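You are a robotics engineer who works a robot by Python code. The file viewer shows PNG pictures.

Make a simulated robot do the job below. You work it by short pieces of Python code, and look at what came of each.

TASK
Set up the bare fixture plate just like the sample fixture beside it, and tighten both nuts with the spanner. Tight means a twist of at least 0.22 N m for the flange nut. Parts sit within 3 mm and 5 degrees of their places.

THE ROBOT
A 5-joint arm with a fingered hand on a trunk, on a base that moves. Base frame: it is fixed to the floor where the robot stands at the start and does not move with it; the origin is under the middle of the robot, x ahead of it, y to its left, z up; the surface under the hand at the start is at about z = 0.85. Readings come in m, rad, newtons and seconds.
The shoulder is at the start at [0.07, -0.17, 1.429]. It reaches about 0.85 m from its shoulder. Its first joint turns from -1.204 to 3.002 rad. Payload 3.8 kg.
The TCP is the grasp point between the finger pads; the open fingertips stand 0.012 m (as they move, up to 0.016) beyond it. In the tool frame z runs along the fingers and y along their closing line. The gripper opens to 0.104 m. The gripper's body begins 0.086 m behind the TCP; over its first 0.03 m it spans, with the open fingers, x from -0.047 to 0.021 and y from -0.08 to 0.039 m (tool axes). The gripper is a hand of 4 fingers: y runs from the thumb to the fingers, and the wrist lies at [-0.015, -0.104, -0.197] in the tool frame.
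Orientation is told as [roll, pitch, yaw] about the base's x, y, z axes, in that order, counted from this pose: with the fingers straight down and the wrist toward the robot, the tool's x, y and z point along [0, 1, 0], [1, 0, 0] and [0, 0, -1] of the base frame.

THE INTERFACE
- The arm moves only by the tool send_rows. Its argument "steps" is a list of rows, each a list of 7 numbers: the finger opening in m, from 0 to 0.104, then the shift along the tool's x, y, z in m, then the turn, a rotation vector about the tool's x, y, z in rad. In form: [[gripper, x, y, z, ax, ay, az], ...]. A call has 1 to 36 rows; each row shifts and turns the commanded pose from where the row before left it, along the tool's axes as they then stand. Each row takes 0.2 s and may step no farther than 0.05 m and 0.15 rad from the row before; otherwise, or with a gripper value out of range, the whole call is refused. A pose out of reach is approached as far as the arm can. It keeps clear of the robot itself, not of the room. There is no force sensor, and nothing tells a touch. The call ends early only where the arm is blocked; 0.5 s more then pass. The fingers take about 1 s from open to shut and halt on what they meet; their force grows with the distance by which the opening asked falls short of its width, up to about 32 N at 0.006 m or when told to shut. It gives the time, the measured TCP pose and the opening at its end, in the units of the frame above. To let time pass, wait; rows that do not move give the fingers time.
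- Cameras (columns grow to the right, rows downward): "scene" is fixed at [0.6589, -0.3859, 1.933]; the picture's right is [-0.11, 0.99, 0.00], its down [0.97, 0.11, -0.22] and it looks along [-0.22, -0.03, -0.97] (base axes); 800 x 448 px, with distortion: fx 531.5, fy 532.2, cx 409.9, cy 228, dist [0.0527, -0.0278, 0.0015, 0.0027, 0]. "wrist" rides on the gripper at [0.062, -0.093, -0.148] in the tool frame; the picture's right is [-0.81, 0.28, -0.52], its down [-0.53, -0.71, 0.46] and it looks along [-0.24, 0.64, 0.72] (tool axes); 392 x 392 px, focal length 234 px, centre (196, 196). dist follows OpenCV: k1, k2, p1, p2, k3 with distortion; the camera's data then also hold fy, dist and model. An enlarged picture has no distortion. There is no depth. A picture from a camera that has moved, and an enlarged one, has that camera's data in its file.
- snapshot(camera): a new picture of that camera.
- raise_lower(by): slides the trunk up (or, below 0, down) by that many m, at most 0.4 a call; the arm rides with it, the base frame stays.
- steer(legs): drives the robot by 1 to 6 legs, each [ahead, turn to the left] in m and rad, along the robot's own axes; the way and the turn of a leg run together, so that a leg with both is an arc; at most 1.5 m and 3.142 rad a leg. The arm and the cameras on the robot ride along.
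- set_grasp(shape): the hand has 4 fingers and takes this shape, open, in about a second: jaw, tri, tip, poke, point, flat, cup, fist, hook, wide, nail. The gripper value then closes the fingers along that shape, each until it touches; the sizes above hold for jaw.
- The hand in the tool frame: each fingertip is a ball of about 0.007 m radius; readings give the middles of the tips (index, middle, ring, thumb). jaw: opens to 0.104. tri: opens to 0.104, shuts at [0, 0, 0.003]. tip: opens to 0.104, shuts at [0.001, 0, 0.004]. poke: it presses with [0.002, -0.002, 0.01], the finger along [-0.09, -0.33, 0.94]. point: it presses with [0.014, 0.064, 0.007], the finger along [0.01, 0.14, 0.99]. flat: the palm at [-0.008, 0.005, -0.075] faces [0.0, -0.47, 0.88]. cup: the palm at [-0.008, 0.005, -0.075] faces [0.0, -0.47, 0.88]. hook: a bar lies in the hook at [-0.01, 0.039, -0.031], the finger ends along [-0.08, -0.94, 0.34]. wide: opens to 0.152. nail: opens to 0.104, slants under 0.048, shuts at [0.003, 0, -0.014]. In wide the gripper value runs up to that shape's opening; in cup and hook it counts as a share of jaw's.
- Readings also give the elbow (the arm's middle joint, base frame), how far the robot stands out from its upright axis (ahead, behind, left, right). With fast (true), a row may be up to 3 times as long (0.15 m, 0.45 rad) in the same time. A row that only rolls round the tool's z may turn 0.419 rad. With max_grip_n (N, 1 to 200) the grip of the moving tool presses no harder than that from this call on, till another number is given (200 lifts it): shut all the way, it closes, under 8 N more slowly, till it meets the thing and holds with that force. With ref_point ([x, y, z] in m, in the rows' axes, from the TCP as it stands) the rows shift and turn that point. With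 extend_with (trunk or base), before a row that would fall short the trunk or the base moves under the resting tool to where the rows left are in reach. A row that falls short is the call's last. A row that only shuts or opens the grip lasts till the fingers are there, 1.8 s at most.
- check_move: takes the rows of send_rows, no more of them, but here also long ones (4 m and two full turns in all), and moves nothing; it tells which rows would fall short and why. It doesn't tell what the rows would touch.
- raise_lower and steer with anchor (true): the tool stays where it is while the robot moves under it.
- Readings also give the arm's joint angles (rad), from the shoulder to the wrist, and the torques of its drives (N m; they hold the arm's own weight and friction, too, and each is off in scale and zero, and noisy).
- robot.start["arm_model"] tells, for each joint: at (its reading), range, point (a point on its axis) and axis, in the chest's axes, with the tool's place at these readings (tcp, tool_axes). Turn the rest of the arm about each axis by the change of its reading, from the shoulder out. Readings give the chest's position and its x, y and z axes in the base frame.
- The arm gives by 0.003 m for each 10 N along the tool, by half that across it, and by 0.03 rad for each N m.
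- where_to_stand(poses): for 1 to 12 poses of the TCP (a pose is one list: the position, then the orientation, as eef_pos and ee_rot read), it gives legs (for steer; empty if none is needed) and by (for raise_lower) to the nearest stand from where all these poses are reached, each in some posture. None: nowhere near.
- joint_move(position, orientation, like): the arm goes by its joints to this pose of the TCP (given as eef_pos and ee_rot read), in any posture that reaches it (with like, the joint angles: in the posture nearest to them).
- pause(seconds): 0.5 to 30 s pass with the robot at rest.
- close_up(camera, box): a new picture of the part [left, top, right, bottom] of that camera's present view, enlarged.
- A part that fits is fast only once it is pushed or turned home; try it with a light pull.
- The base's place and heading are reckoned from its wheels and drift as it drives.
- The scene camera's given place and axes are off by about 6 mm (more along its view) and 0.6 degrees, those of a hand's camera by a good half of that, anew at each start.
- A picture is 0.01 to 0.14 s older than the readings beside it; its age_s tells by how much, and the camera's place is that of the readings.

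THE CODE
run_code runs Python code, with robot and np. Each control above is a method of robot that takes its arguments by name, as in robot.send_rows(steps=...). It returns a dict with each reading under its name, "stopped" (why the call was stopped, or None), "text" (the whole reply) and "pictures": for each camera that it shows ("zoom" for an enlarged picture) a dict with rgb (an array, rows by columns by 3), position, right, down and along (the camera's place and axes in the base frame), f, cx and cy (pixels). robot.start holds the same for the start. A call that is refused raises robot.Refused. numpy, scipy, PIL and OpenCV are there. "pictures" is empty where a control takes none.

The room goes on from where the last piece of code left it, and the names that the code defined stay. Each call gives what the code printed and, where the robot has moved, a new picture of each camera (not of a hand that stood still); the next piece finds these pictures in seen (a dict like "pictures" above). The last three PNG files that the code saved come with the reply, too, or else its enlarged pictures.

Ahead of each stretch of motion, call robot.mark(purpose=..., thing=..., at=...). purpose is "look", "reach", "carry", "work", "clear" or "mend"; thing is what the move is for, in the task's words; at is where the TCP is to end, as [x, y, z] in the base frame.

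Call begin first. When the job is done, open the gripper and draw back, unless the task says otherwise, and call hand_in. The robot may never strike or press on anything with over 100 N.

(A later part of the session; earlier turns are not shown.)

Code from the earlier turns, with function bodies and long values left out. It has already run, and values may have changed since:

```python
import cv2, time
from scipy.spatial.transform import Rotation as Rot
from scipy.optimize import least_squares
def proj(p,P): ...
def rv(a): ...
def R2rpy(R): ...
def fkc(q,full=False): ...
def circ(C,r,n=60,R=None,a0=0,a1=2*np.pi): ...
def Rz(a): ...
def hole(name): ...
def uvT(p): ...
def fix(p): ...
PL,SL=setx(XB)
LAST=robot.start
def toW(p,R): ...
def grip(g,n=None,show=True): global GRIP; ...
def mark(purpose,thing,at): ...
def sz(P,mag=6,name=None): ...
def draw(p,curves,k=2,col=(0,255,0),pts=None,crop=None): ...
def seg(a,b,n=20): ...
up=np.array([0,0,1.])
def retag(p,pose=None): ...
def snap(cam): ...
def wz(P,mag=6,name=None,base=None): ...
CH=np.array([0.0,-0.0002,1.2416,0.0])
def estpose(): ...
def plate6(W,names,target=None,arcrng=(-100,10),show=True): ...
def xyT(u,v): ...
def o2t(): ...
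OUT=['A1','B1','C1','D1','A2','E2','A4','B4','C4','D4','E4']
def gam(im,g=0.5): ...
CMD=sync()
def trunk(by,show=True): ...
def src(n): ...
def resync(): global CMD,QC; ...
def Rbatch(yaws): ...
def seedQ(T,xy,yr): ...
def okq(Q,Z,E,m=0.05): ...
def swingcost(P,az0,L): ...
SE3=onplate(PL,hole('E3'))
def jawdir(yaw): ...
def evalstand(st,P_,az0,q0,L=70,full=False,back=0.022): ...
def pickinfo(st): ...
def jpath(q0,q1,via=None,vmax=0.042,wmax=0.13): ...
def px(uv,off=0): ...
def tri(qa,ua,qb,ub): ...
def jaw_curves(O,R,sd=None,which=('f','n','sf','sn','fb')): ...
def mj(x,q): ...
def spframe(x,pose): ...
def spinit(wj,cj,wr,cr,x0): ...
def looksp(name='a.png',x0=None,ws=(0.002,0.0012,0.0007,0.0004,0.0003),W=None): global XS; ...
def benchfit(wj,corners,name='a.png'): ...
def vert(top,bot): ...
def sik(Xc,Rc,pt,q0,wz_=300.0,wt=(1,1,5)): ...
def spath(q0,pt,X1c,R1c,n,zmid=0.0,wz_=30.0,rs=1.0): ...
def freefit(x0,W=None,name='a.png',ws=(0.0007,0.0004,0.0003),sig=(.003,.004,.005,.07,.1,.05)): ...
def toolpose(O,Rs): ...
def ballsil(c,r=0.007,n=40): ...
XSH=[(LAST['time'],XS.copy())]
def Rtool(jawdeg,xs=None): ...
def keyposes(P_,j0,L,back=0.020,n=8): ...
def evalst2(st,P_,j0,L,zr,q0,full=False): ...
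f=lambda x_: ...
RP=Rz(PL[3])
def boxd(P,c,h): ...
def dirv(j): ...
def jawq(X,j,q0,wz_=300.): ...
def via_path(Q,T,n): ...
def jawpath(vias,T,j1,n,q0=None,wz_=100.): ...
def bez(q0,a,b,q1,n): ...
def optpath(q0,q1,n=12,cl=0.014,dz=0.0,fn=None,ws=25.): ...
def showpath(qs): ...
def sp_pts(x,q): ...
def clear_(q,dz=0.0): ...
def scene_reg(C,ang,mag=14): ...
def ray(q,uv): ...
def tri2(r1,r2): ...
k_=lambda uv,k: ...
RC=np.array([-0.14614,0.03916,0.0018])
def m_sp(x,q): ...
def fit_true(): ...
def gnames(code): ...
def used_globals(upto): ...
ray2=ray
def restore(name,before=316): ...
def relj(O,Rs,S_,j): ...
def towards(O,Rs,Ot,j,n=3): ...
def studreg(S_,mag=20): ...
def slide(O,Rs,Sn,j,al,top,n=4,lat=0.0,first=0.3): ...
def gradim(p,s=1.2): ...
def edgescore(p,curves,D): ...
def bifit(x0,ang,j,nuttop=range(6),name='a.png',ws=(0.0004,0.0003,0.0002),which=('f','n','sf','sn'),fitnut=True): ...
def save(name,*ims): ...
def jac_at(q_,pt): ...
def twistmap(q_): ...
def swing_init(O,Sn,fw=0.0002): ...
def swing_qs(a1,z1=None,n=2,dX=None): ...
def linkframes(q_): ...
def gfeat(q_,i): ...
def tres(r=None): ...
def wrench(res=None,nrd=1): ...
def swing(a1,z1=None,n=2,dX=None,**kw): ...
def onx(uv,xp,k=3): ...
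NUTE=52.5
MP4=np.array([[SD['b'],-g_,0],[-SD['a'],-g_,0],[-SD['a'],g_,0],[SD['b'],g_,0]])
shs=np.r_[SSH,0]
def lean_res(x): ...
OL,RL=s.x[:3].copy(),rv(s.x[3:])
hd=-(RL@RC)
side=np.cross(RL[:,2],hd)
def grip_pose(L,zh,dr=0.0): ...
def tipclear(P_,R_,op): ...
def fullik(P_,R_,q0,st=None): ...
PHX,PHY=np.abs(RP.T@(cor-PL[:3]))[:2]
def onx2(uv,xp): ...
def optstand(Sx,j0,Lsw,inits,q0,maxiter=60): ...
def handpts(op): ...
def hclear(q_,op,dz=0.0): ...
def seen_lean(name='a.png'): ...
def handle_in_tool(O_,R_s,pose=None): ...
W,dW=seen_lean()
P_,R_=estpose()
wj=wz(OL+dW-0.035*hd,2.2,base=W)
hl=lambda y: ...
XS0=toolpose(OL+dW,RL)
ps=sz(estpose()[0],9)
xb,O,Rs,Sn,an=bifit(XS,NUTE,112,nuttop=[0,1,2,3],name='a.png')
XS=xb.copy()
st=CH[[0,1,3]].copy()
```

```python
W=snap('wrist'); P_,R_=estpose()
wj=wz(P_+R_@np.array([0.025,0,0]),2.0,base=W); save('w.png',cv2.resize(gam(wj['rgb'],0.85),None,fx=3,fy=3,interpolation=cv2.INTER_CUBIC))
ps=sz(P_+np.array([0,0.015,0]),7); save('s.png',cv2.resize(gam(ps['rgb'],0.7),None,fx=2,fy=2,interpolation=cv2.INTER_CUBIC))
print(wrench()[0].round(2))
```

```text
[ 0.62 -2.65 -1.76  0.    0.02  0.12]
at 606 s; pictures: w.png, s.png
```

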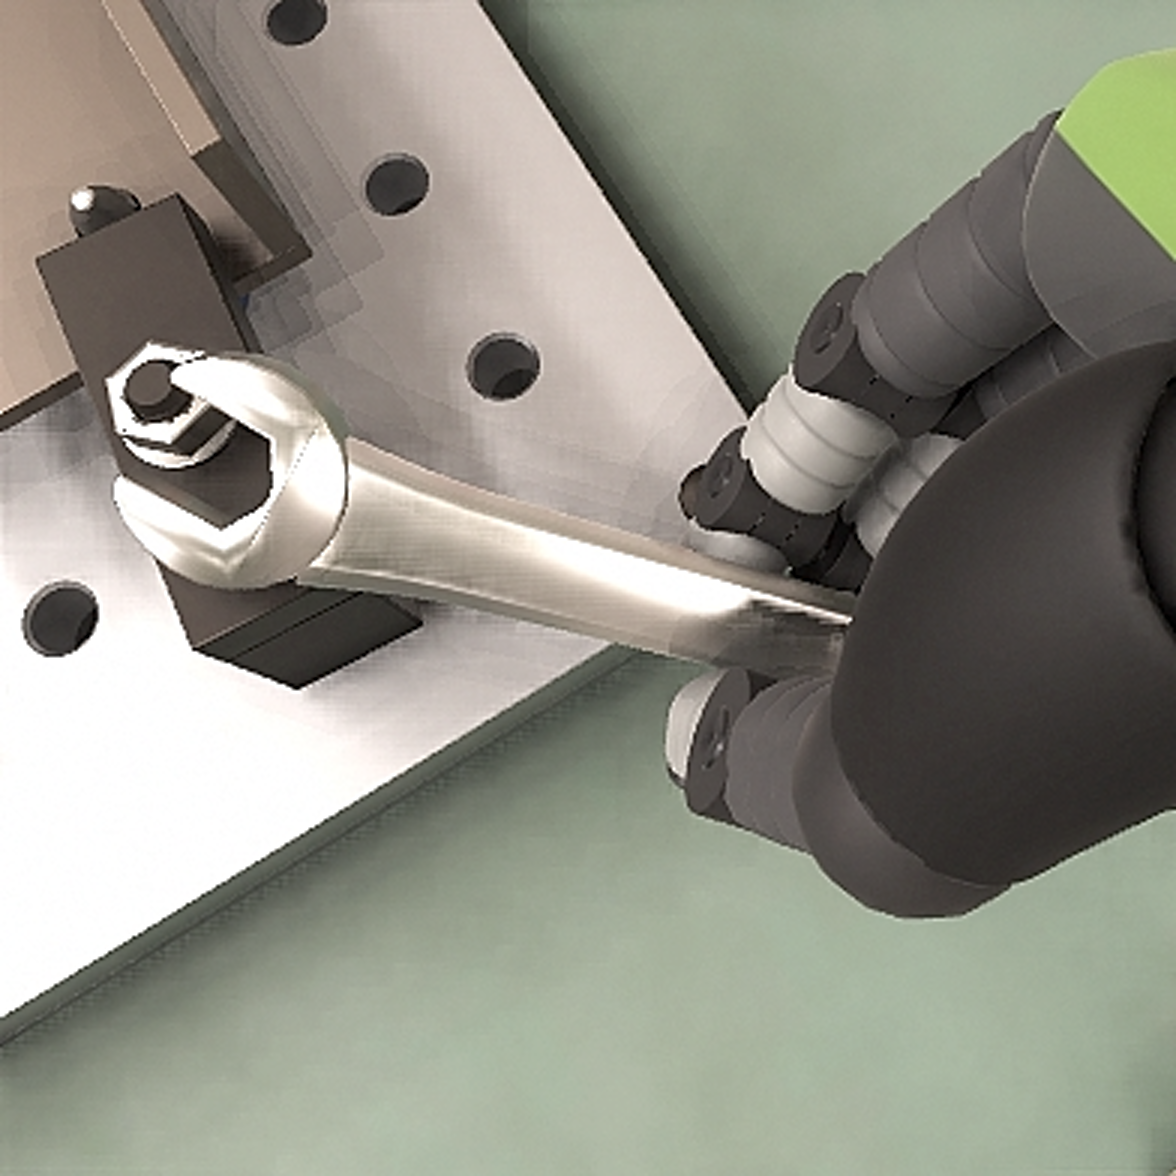

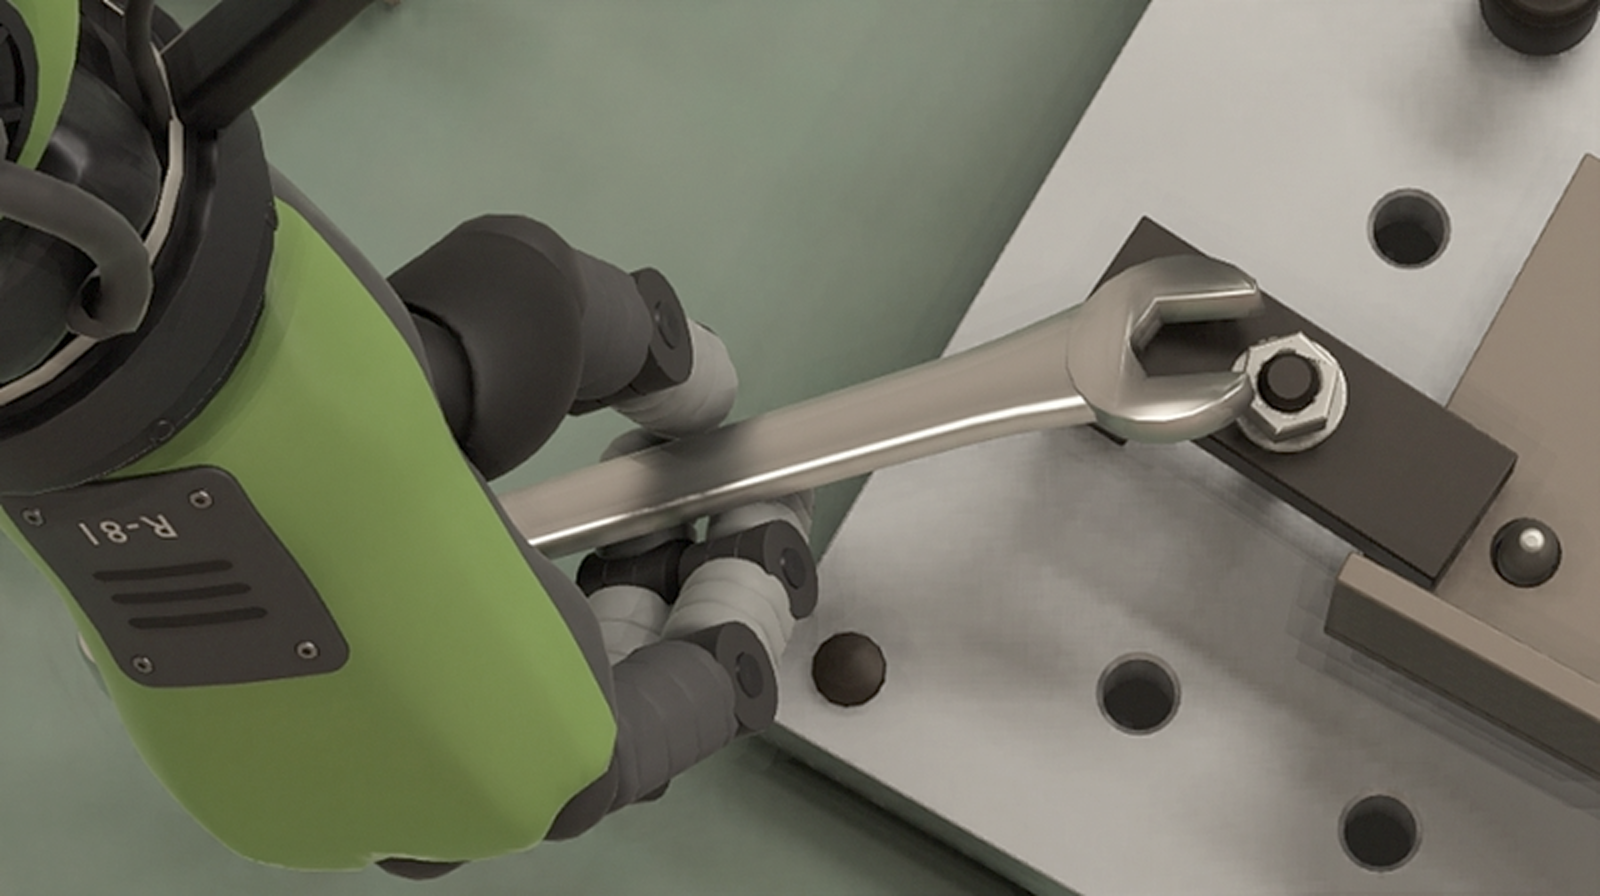

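```python
F_,Rp=plate6(W,OUT); S_=F_('E3'); dW=S_-SE3
o1,d1=ray2(fix(wj),k_((215,455),3)); o2,d2=ray2(fix(ps),k_((1190,340),2)); Xj,e=tri2((o1-dW,d1),(o2-shs,d2)); print(Xj,e)
wj2=wz(Xj+dW,7,base=W); ps2=sz(Xj,24)
save('w.png',cv2.resize(gam(wj2['rgb'],1.3),None,fx=3,fy=3,interpolation=cv2.INTER_CUBIC)); save('s.png',cv2.resize(gam(ps2['rgb'],0.8),None,fx=2,fy=2,interpolation=cv2.INTER_CUBIC))
wr2=retag(robot.close_up(camera='wrist',box=[255,225,325,295])['pictures']['zoom']); save('r.png',cv2.resize(gam(wr2['rgb'],0.8),None,fx=2,fy=2,interpolation=cv2.INTER_CUBIC))
```

```text
plate6 mm/mrad [ 0.22  1.78  0.85 -0.28  1.7   2.81] ['C1', 'D1', 'E2', 'A4', 'B4', 'C4', 'D4', 'E4'] rms 0.19
[ 0.4053 -0.3755  0.9233] 0.0008599413939418796
at 606 s; pictures: w.png, s.png, r.png
```

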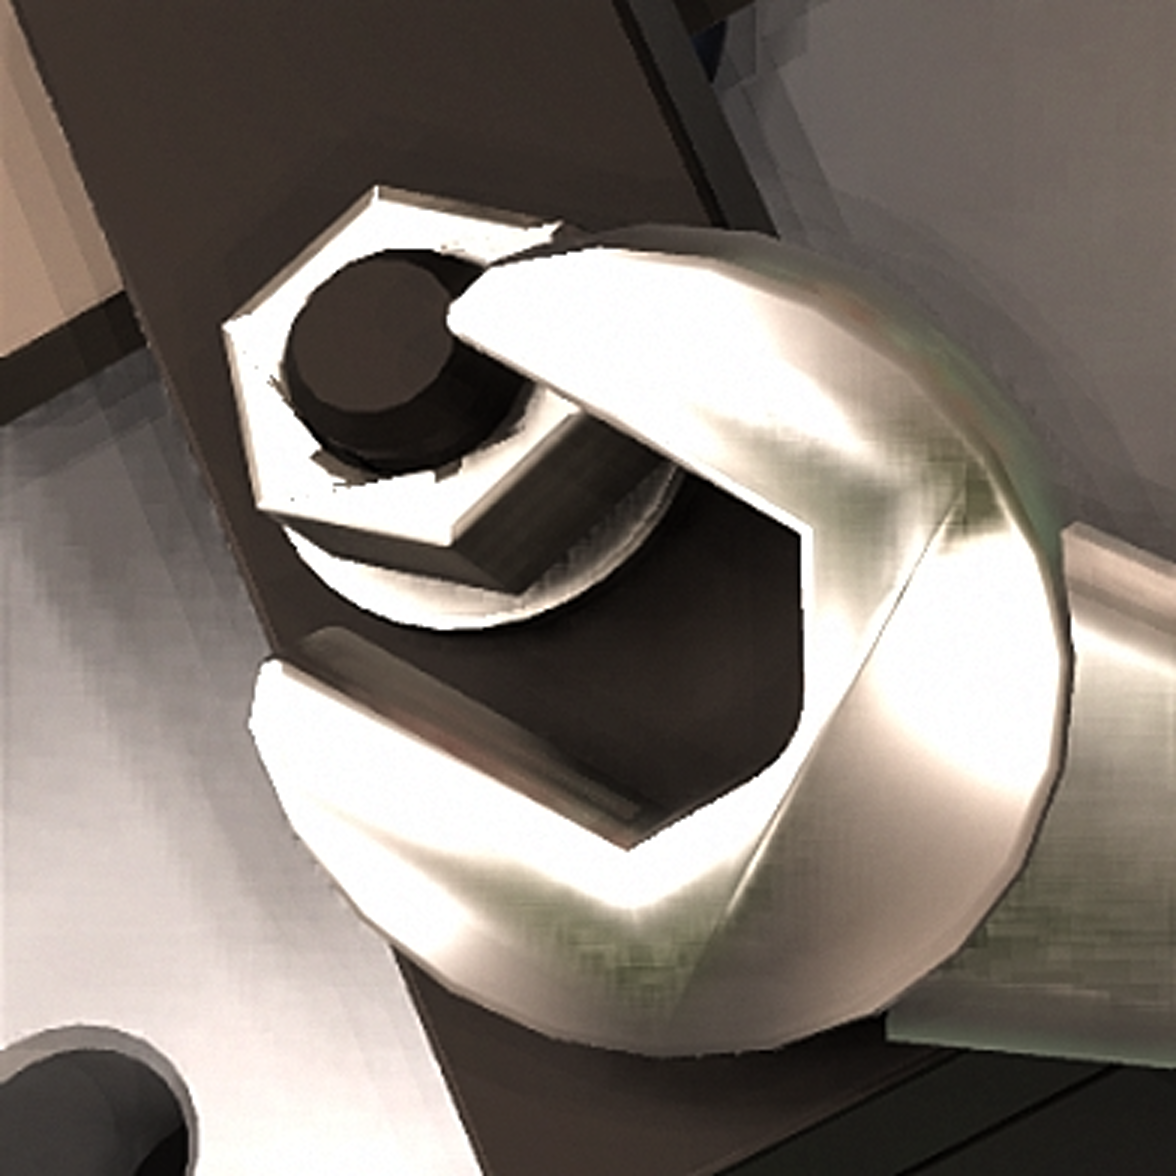

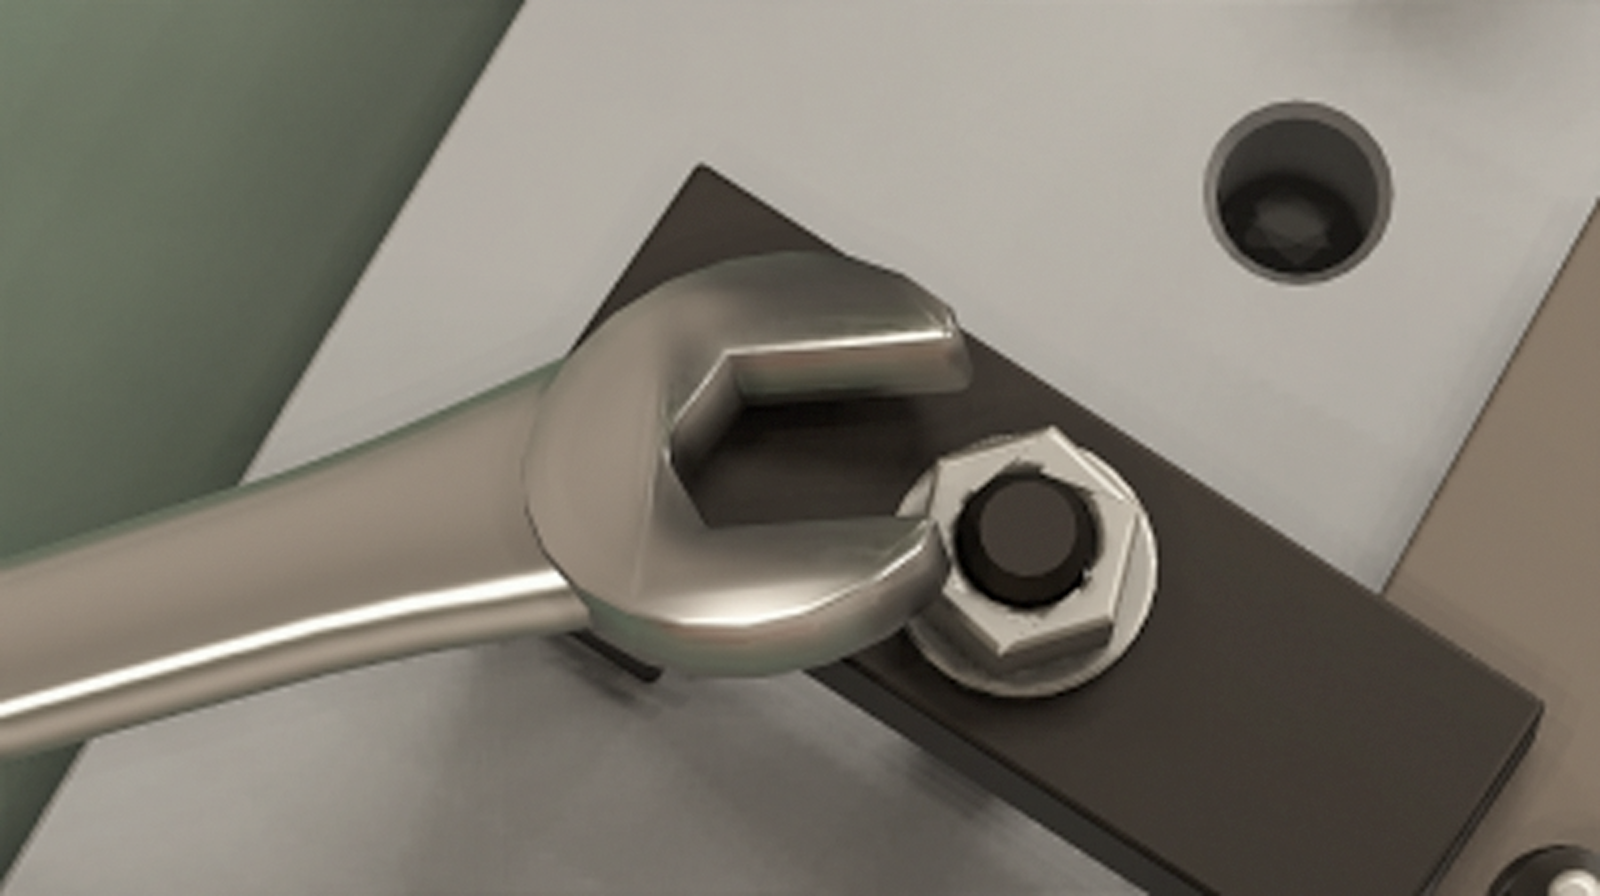

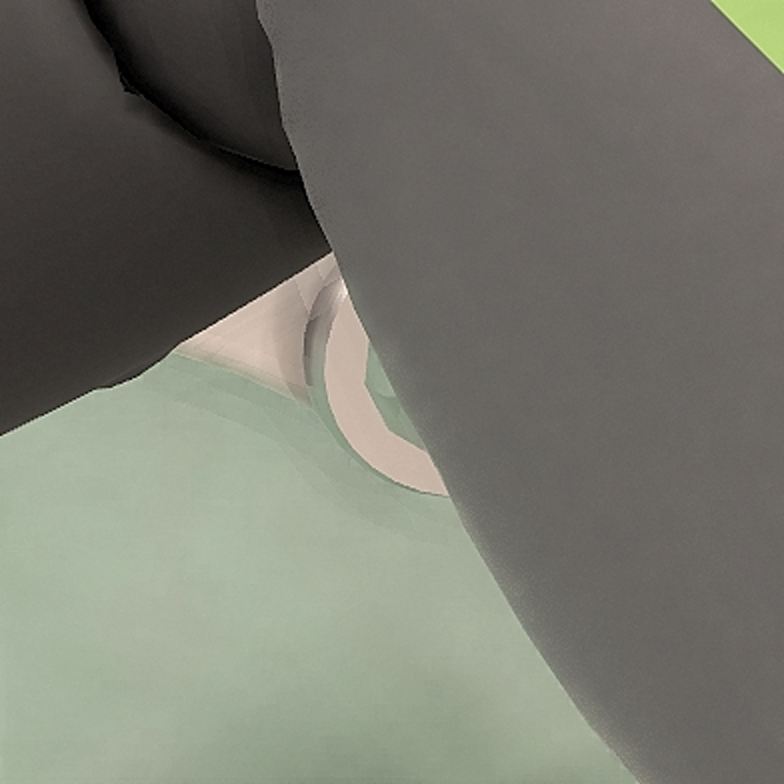

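```python
RCu=RC.copy(); RCm=RC*[1,-1,1]
cw=[(458,335),(800,533),(627,850),(280,658)]; cs_=[(925,517),(708,525),(727,355),(945,328)]
qW,qS,qR=fix(wj2),fix(ps2),fix(wr2)
def res_(x):
    O_,R_s=x[:3],rv(x[3:]); P4=O_+MP4@R_s.T
    return np.r_[((proj(qW,P4+dW)-[k_(a_,3) for a_ in cw])/2.5).ravel(),((proj(qS,P4+shs)-[k_(a_,2) for a_ in cs_])/2.5).ravel(),(proj(qR,O_+R_s@RCm+dW)-k_((440,368),2))/6]
s=least_squares(res_,np.r_[Xj,Rot.from_euler('ZYX',[100,-15,-25],degrees=True).as_rotvec()],x_scale=[.001]*3+[.01]*3); print(s.fun.round(1))
O2,R2=s.x[:3].copy(),rv(s.x[3:]); hd2=R2@np.r_[-RCm[:2],0]/np.linalg.norm(RCm[:2]); side2=np.cross(R2[:,2],hd2)
print('jaw',O2,'ring',O2+R2@RCm,'handle az',np.degrees(np.arctan2(hd2[1],hd2[0])),'slope',np.degrees(np.arcsin(hd2[2])),'roll',np.degrees(np.arcsin(side2[2])))
P_,R_=estpose(); Pt=P_-dW; m=R_.T@(O2-0.0025*R2[:,2]-Pt); h_=R_.T@hd2; n_=R_.T@R2[:,2]; s_=R_.T@side2
print('in tool: jaw',(m*1e3).round(1),'dir',h_.round(3),'normal',n_.round(3),'side',s_.round(3))
for xx in(0.0095,0,-0.0095): print(((m+h_*(xx-m[0])/h_[0])*1e3).round(1))
ft=np.array(LAST['fingertips'])
for c in ft[[0,1,3]]: d=c-m; print('tip in spanner axes (along,side,normal)',(np.array([d@h_,d@s_,d@n_])*1e3).round(1))
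a_=np.linspace(0,6.28,40); head=O2+np.c_[0.0145*np.cos(a_)-0.002,0.0145*np.sin(a_),np.full(40,-0.0053)]@R2.T; print('lowest of head above plate',(head[:,2].min()-PL[2])*1e3)
hl=lambda y,d:O2+d+np.outer(np.linspace(0.02,0.135,24),-hd2)+y*side2
save('w.png',draw(dict(wj,rgb=gam(wj['rgb'],0.85)),[hl(0.006,dW),hl(-0.006,dW)]+jaw_curves(O2+dW,R2,which=('f','n','sf','sn')),k=3))
```

```text
[-1.2 -0.6  1.   0.7 -0.2  1.3 -1.3 -0.   0.1 -0.4 -1.1  1.2 -0.1 -0.2  0.5  1.9  0.3 -0.3]
jaw [ 0.4043 -0.3763  0.9224] ring [ 0.4558 -0.5163  0.8974] handle az 110.51321591498055 slope 10.10845690527251 roll -27.52551073234265
in tool: jaw [70.7 -1.2 17.5] dir [ 0.942 -0.106  0.317] normal [ 0.122 -0.775 -0.62 ] side [-0.312 -0.623  0.717]
[ 9.5  5.7 -3.1]
[ 0.   6.8 -6.3]
[-9.5  7.9 -9.5]
tip in spanner axes (along,side,normal) [-64.    0.9  -6.9]
tip in spanner axes (along,side,normal) [-80.7   9.1  -6.4]
tip in spanner axes (along,side,normal) [-70.4  12.9   5.2]
lowest of head above plate 40.22474388079134
at 606 s; pictures: w.png
```

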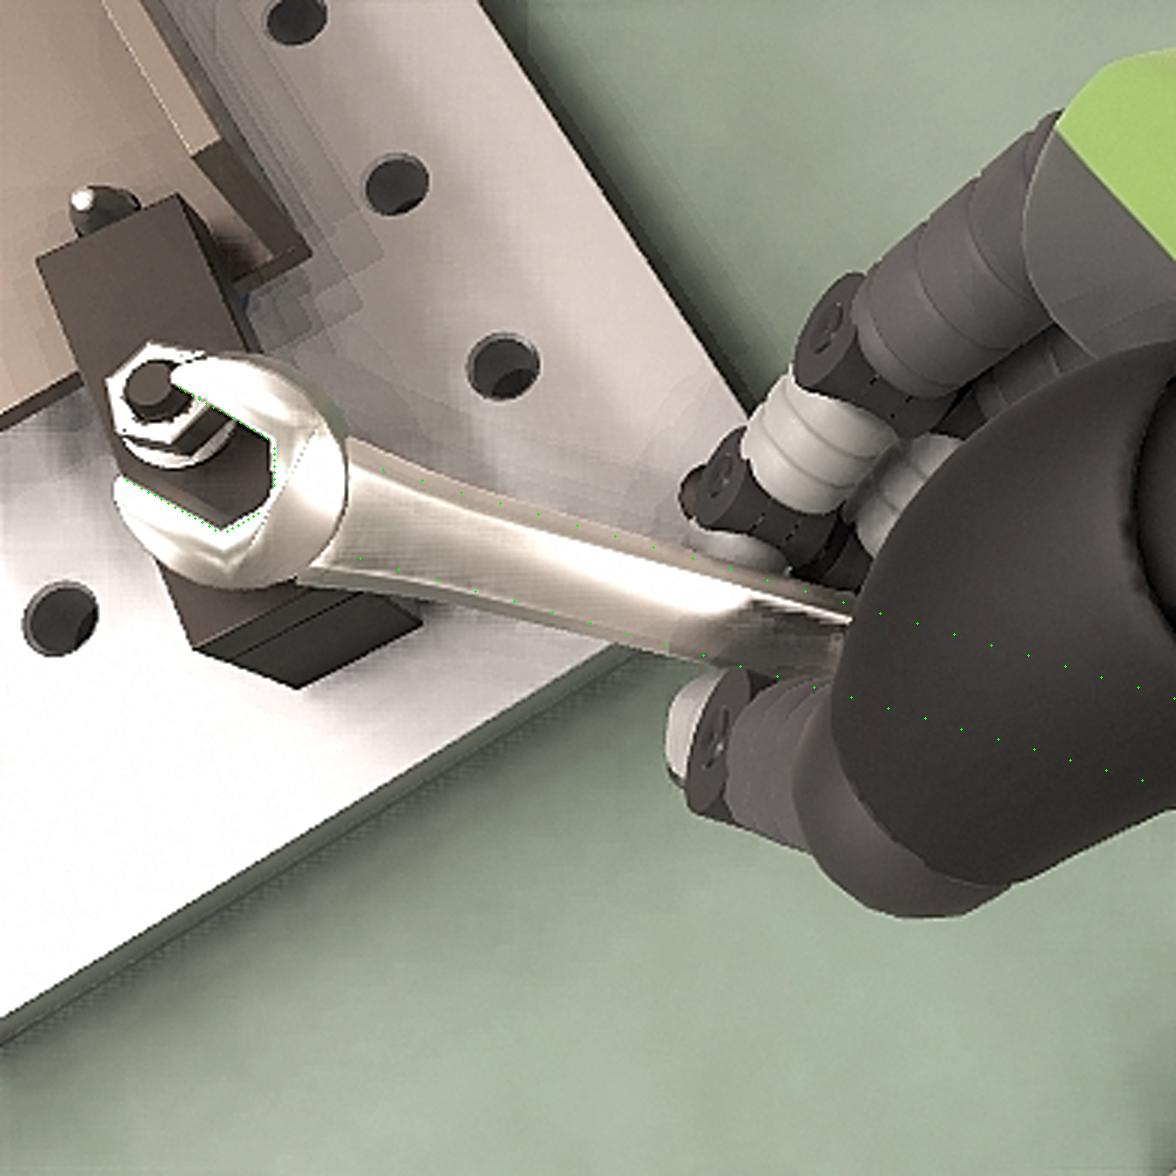

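```python
key='fingertips at the last pose, as now bent (base frame)'
t_=np.array(robot.check_move(steps=[[0,0,0,0,0,0,0]])[key]); Ro,to=o2t(); pc,Rc_=toW(*CMD); print('tips now',((t_@Ro.T+to-pc)@Rc_*1e3).round(1))
def UV(u,v,z): return np.r_[xyT(u,v),z]
pb=sz(UV(-0.29,0.23,0.87),4.5)
def box_uv(u0,u1,v0,v1,z): 
    c=[UV(u0,v0,z),UV(u1,v0,z),UV(u1,v1,z),UV(u0,v1,z)]; return [seg(c[i],c[(i+1)%4],20) for i in range(4)]
JB=UV(-0.205,0.235,0.8755); RB_=UV(-0.352,0.270,0.878); hb=(JB-RB_)/np.linalg.norm(JB-RB_); print(JB,RB_,np.degrees(np.arctan2(hb[1],hb[0])))
save('s.png',draw(dict(pb,rgb=gam(pb['rgb'],0.8)),box_uv(-0.528,-0.328,0.25,0.29,0.870)+box_uv(-0.457,-0.318,0.18,0.19,0.879)+[circ(JB,0.0145,30,np.eye(3)),circ(RB_,0.0105,30,np.eye(3)),seg(JB,RB_,30)]))
for az in (80,75,85):
  for pit,ro in ((0,-2.5),(10,5),(18,10)):
    Rt=Rz(np.radians(az))@np.diag([1,-1,-1.])@rv([0,np.radians(pit),0])@rv([np.radians(ro),0,0]); Pt_=JB-0.068*hb; Pt_[2]=0.877
    q_,zc,e_=fullik(Pt_,Rt,np.array([-0.6,0.9,1.8,-1.0,1.7])); print(az,pit,ro,np.degrees(R2rpy(Rt)).round(0),q_.round(2),round(zc,3),e_.round(1))
```

```text
tips now [[  9.   10.9   2.6]
 [ -8.2   6.5   2.2]
 [-25.   -5.5 -62.9]
 [  0.4  -6.8   0.9]]
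[ 0.4352 -0.4138  0.8755] [ 0.4085 -0.5626  0.878 ] 79.79592701628133
80 0 -2.5 [  0.  -2. -10.] [-0.68  0.92  1.81 -1.09  1.83] 1.408 [ 0. -0.  0.]
80 10 5 [10.  5. -9.] [-0.37  0.59  1.11 -0.46  1.56] 1.556 [-0. -0.  0.]
80 18 10 [18. 10. -7.] [-0.99  1.22  1.73 -0.52  2.41] 1.398 [-0.  0. -0.]
75 0 -2.5 [ -0.  -2. -15.] [-0.63  0.86  1.79 -1.15  1.83] 1.415 [ 0.  0. -0.]
75 10 5 [ 10.   5. -14.] [-0.45  0.64  1.28 -0.62  1.7 ] 1.528 [-0.  0. -0.]
75 18 10 [ 18.  10. -12.] [-1.02  1.26  1.78 -0.6   2.53] 1.39 [-0.  0.  0.]
85 0 -2.5 [ 0. -3. -5.] [-0.75  0.99  1.85 -1.03  1.86] 1.398 [ 0. -0.  0.]
85 10 5 [10.  5. -4.] [-0.14  0.5   0.61 -0.12  1.33] 1.612 [-0.4 -0.1  0.1]
85 18 10 [18. 10. -2.] [-0.97  1.2   1.69 -0.44  2.31] 1.402 [-0.  0. -0.]
at 606 s; pictures: scene, wrist, s.png
```

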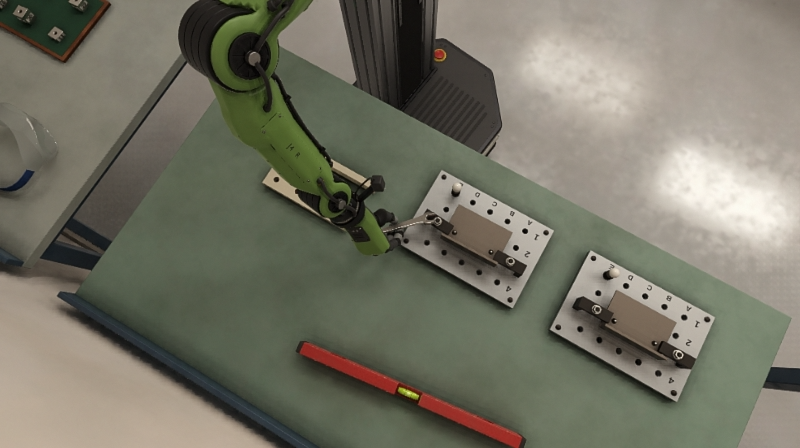

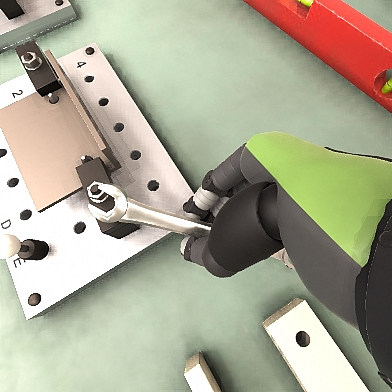

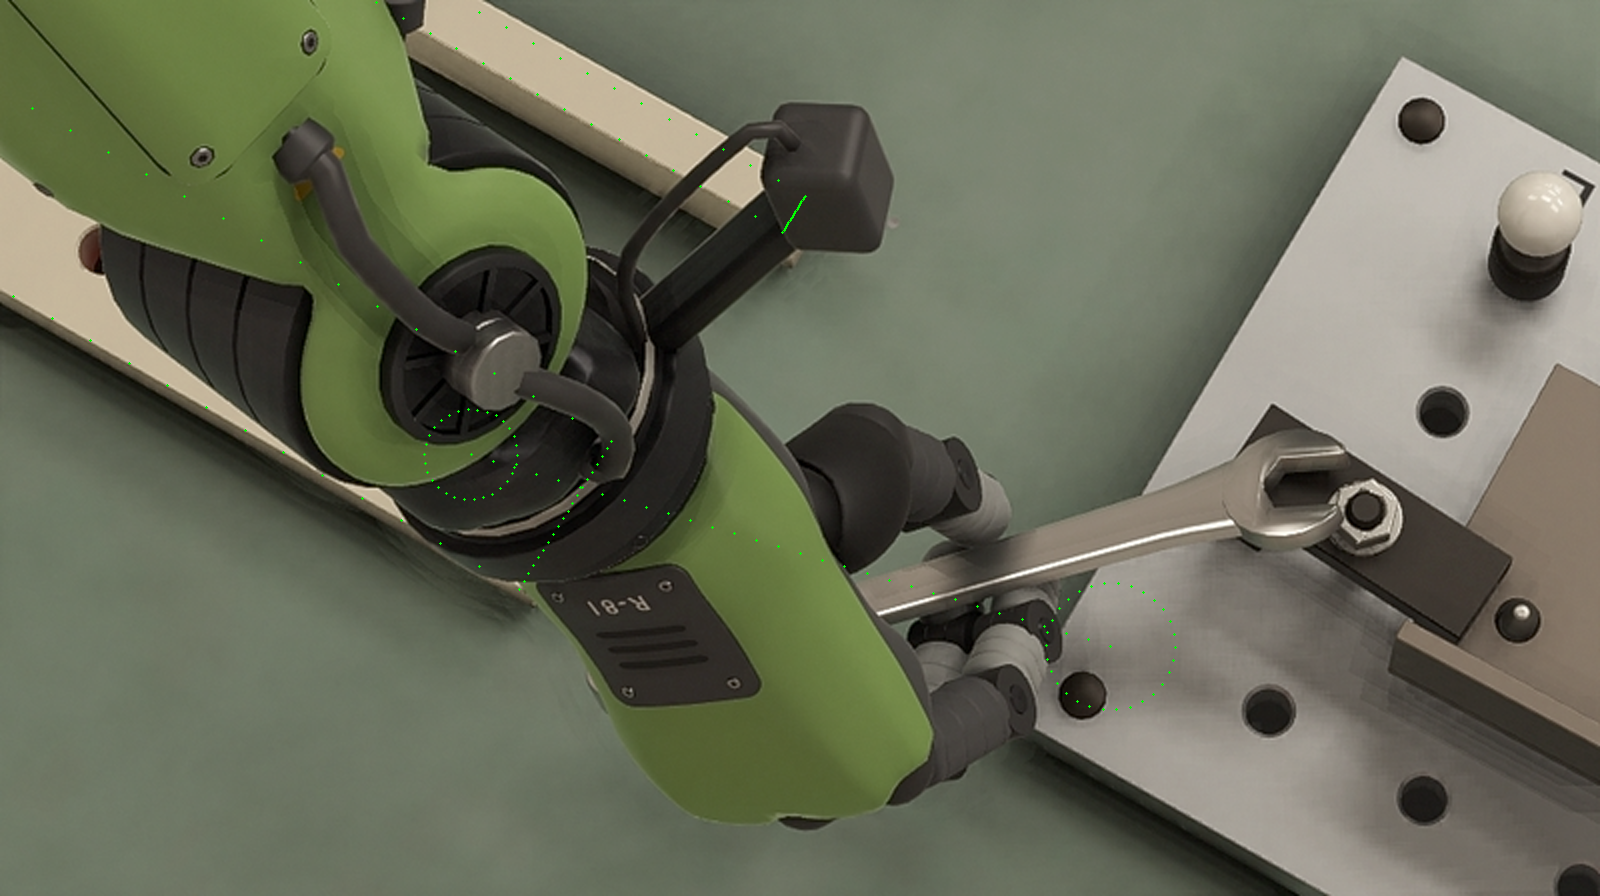

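```python
JB=UV(-0.203,0.225,0.8755); RB_=UV(-0.348,0.268,0.878); hb=(JB-RB_)*[1,1,0]; hb/=np.linalg.norm(hb)
mark('mend','spanner',JB-0.068*hb-0.008*up)
trunk(0.022); resync()
W=snap('wrist'); P_,R_=estpose()
wj=wz(P_+R_@np.array([0.025,0,0]),2.0,base=W); save('w.png',cv2.resize(gam(wj['rgb'],0.85),None,fx=3,fy=3,interpolation=cv2.INTER_CUBIC))
ps=sz(P_+np.array([0,0.015,0]),7); save('s.png',cv2.resize(gam(ps['rgb'],0.7),None,fx=2,fy=2,interpolation=cv2.INTER_CUBIC)); print(LAST['fingertips'])
```

```text
t 606.9 stop None pos [ 0.4222 -0.4433  0.9273] rpy [26.99 23.84 18.28] open 0.0065 err mm [-0.3  0.2 -0.5] deg [ 0.07 -0.08  0.12] tq [ 2.79  7.39 -0.74  0.26  0.09]
[[0.0085, 0.0095, 0.0026], [-0.0094, 0.0059, 0.0034], [-0.0252, -0.005, -0.0648], [-0.0002, -0.0035, 0.0006]]
at 607 s; pictures: scene, wrist, w.png, s.png
```

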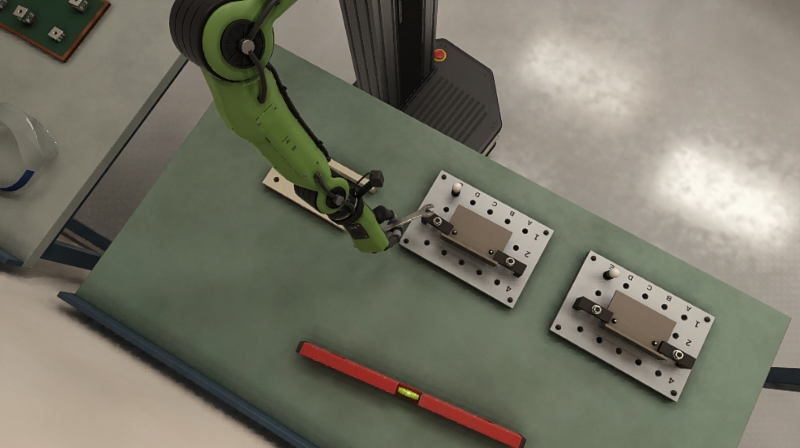

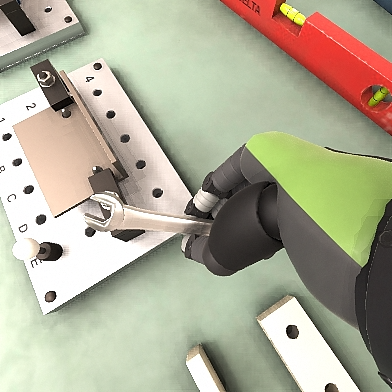

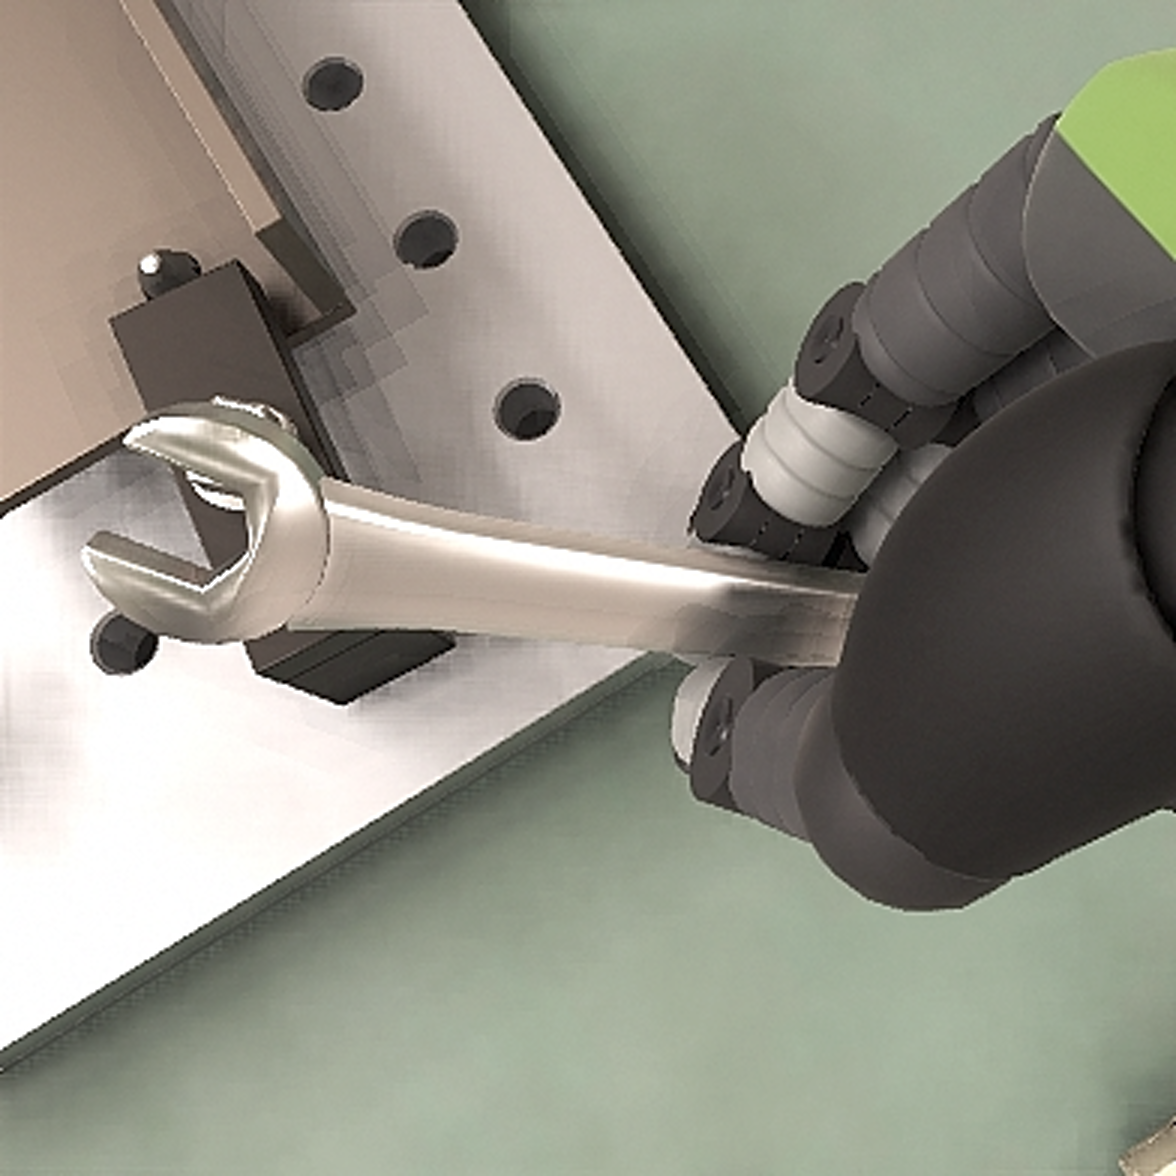

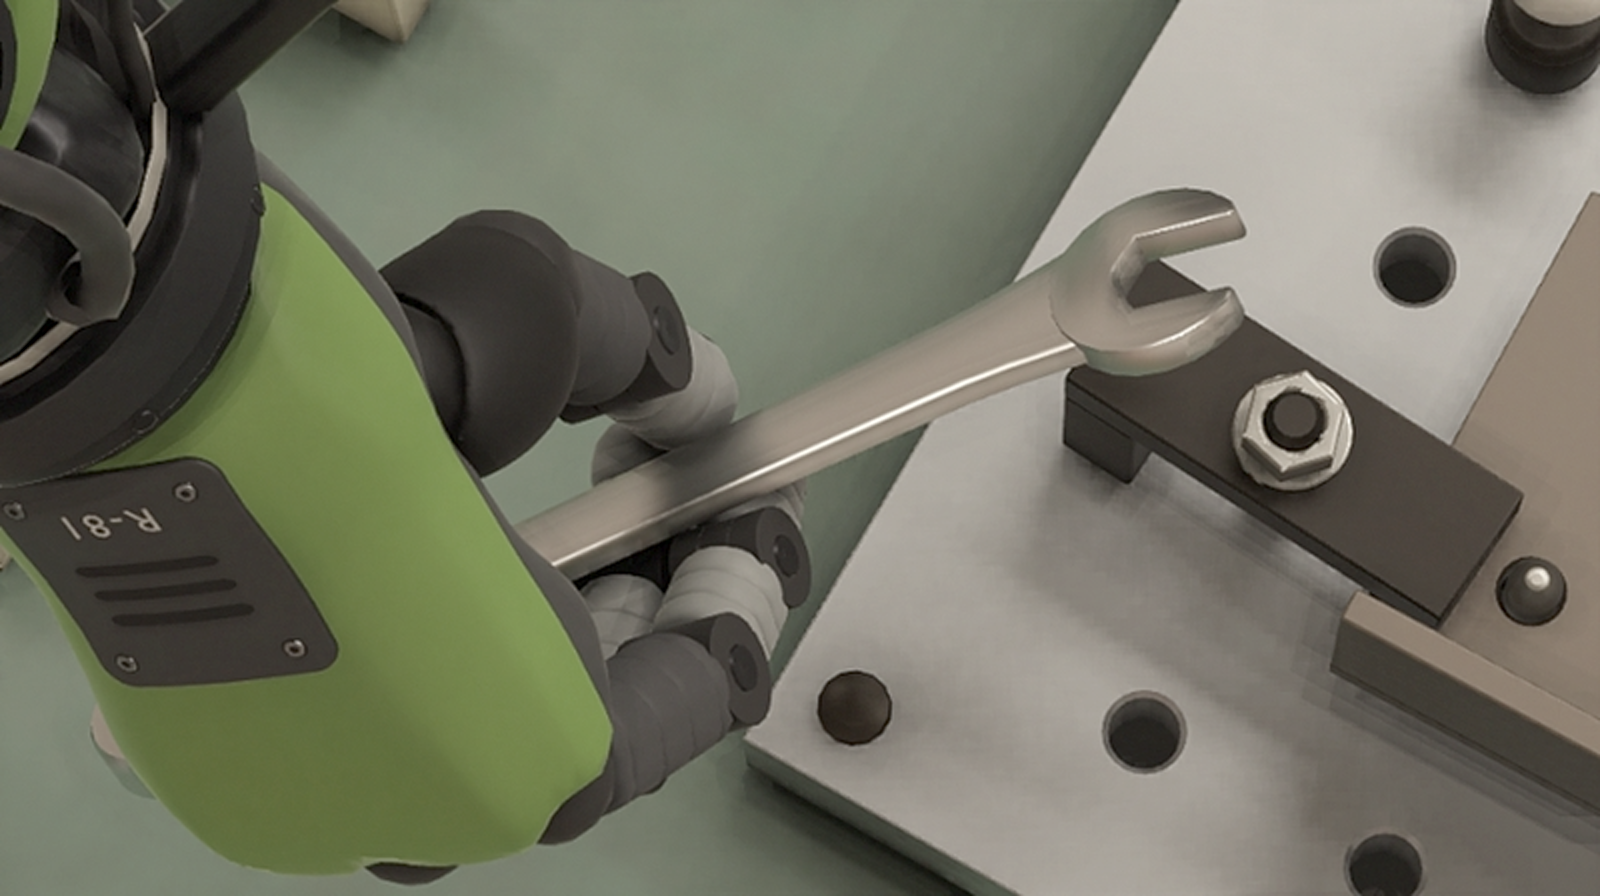

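```python
def fitpts(wj_,cw,kw_,ps_,cs_,ks,x0,ring=None):
    qW,qS=fix(wj_),fix(ps_)
    def f(x):
        O_,R_s=x[:3],rv(x[3:]); P4=O_+MP4@R_s.T; r_=[((proj(qW,P4+dW)-[k_(a_,kw_) for a_ in cw])/1.0).ravel(),((proj(qS,P4+shs)-[k_(a_,ks) for a_ in cs_])/1.0).ravel()]
        if ring: r_.append(ring(O_,R_s))
        return np.concatenate(r_)
    s=least_squares(f,x0,x_scale=[.001]*3+[.01]*3); print(s.fun.round(1)); return s.x[:3].copy(),rv(s.x[3:])
def report(O_,R_s):
    h2=R_s@np.r_[-RCm[:2],0]/np.linalg.norm(RCm[:2]); s2=np.cross(R_s[:,2],h2); P_,R_=estpose(); m=R_.T@(O_-0.0025*R_s[:,2]-P_+dW); h_=R_.T@h2; n_=R_.T@R_s[:,2]
    print('jaw',O_,'ring',O_+R_s@RCm,'az %.1f slope %.1f roll %.1f'%(np.degrees(np.arctan2(h2[1],h2[0])),np.degrees(np.arcsin(h2[2])),np.degrees(np.arcsin(s2[2]))))
    print('in tool: jaw',(m*1e3).round(1),'dir',h_.round(3),'normal',n_.round(3),'at x=0',((m-h_*m[0]/h_[0])*1e3).round(1))
    for c in np.array(LAST['fingertips'])[[0,1,3]]: d=c-m; print('  tip (along,side,normal)',(np.array([d@h_,d@(R_.T@s2),d@n_])*1e3).round(1))
    return R_.T@(O_-P_+dW),R_.T@R_s
F_,Rp=plate6(W,OUT); dW=F_('E3')-SE3
hedge=lambda O_,R_s:np.array([np.cross(np.r_[np.diff(proj(fix(ps),np.array([O_,O_+R_s@RCm])+shs),axis=0)[0]/500,0],np.r_[np.array(k_((640,500),2))-proj(fix(ps),O_+shs),0])[2]])
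O2,R2=fitpts(wj,[(130,446),(247,490),(205,588),(87,548)],3,ps,[(1228,288),(1137,308),(1135,240),(1232,209)],2,np.r_[O2+0.02*up,Rot.from_matrix(R2).as_rotvec()],ring=lambda O_,R_s:(proj(fix(ps),O_+R_s@RCm+shs)-k_((163,730),2))/4)
mT,RTs=report(O2,R2)
```

```text
plate6 mm/mrad [-0.24  1.79  0.47 -0.45  1.81  2.81] ['B1', 'C1', 'D1', 'E2', 'A4', 'B4', 'C4', 'D4', 'E4'] rms 0.18
[-2.4  0.6 -1.8  1.1 -0.9  1.2 -0.7  0.3  0.9 -0.  -2.4  2.8 -0.5 -0.2 -0.7  2.4  1.1 -0.5]
jaw [ 0.3967 -0.3811  0.9501] ring [ 0.4692 -0.5102  0.919 ] az 119.7 slope 12.5 roll -33.9
in tool: jaw [ 69.9 -11.   15.6] dir [ 0.907 -0.264  0.328] normal [-0.019 -0.804 -0.594] at x=0 [ 0.   9.3 -9.7]
  tip (along,side,normal) [-65.4   5.4  -7.6]
  tip (along,side,normal) [-80.4  15.4  -4.8]
  tip (along,side,normal) [-70.5  14.5   4.2]
at 607 s; pictures: 4134_zoom.png, 4135_zoom.png, 4136_zoom.png
```

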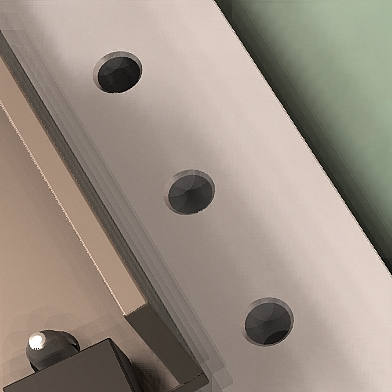

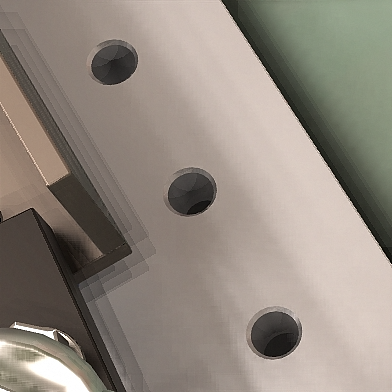

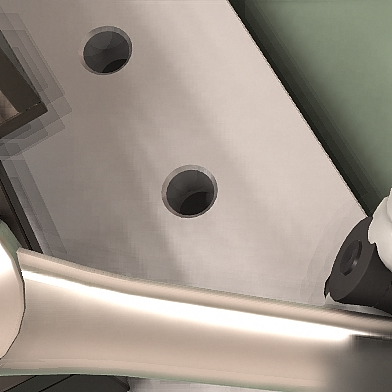

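```python
def hull2(mT_,RT_):
    a=np.linspace(0,2*np.pi,16,endpoint=False); out=[]
    for z_ in (0,-0.0053): out.append(np.c_[0.0145*np.cos(a)-0.003,0.0145*np.sin(a),np.full(16,z_)])
    hd_=np.array([RCm*s+[0,0,-0.004] for s in np.linspace(0.12,0.9,14)]); out+=[hd_+[-0.0016,0.006,0],hd_-[-0.0016,0.006,0]]
    for z_ in (0,-0.0085): out.append(RCm+np.c_[0.0105*np.cos(a),0.0105*np.sin(a),np.full(16,z_)])
    return mT_+np.vstack(out)@RT_.T
FING=np.array([[0.009,0.010,0.012],[-0.009,0.007,0.012],[0,-0.005,0.011],[0.017,0.01,0.005],[0.009,0.02,0.005],[0,-0.016,0.005]])
def envclear(X):
    Xp=(X-PL[:3])@RP; e=hole('E3'); uv=np.c_[np.array([uvT(p_) for p_ in X]),X[:,2]]
    return dict(cl=boxd(Xp,e+[0,0,0.02],np.array([0.011,0.032,0.02])).min(),stud=boxd(Xp,e+[0,0,0.0255],np.array([0.007,0.007,0.0255])).min(),wall=boxd(Xp,np.array([0.0185,0,0.043]),np.array([0.002,0.061,0.018])).min(),
        pl=boxd(Xp,np.array([-0.02,0,-0.01]),np.array([0.09,PHY,0.01])).min(),rack=boxd(uv,np.array([-0.428,0.27,0.86]),np.array([0.1,0.02,0.01])).min(),bar=boxd(uv,np.array([-0.3875,0.185,0.8645]),np.array([0.0695,0.006,0.0145])).min(),bench=X[:,2].min()-0.85)
HU=np.vstack([hull2(mT,RTs),FING])
def cc(q_,dz=0.0):
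    P_,R_=toW(*fkc(q_)); return envclear(P_+dz*up+HU@R_.T)
A_=Rz(CH[3]); gp=np.array([0,0.007,-0.008])
for zt_ in (0.884,0.89,0.897,0.905):
    Rt=Rz(np.radians(70))@np.diag([1,-1,-1.])@rv([np.radians(0),0,0]); Xg=JB-0.073*hb; Xg[2]=zt_+0.008
    q1,e_,d_=sik(A_.T@(Xg-CH[:3]),A_.T@Rt,gp,np.array([-0.68,0.92,1.81,-1.09,1.83])); P_,R_=toW(*fkc(q1))
    print(zt_,q1.round(2),np.degrees(R2rpy(R_)).round(1),'jaw',uvT(P_+R_@mT).round(3),'ring',uvT(P_+R_@(mT+RTs@RCm)).round(3),{k:round(v*1e3) for k,v in cc(q1).items()})
```

```text
0.884 [-0.63  0.85  1.85 -1.26  1.9 ] [  0.5  -2.8 -20. ] jaw [-0.204  0.222] ring [-0.339  0.267] {'cl': 18, 'stud': 31, 'wall': 52, 'pl': -10, 'rack': 36, 'bar': 54, 'bench': 5}
0.89 [-0.64  0.87  1.87 -1.28  1.91] [  0.6  -3.3 -20. ] jaw [-0.204  0.223] ring [-0.339  0.267] {'cl': 16, 'stud': 30, 'wall': 49, 'pl': -9, 'rack': 42, 'bar': 55, 'bench': 11}
0.897 [-0.66  0.89  1.89 -1.29  1.94] [  0.7  -3.9 -20. ] jaw [-0.204  0.223] ring [-0.34   0.267] {'cl': 16, 'stud': 30, 'wall': 48, 'pl': -2, 'rack': 48, 'bar': 56, 'bench': 18}
0.905 [-0.67  0.91  1.92 -1.31  1.96] [  0.9  -4.5 -20. ] jaw [-0.204  0.223] ring [-0.34   0.266] {'cl': 17, 'stud': 31, 'wall': 46, 'pl': 6, 'rack': 52, 'bar': 58, 'bench': 26}
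at 607 s; pictures: none, as the robot has not moved
```

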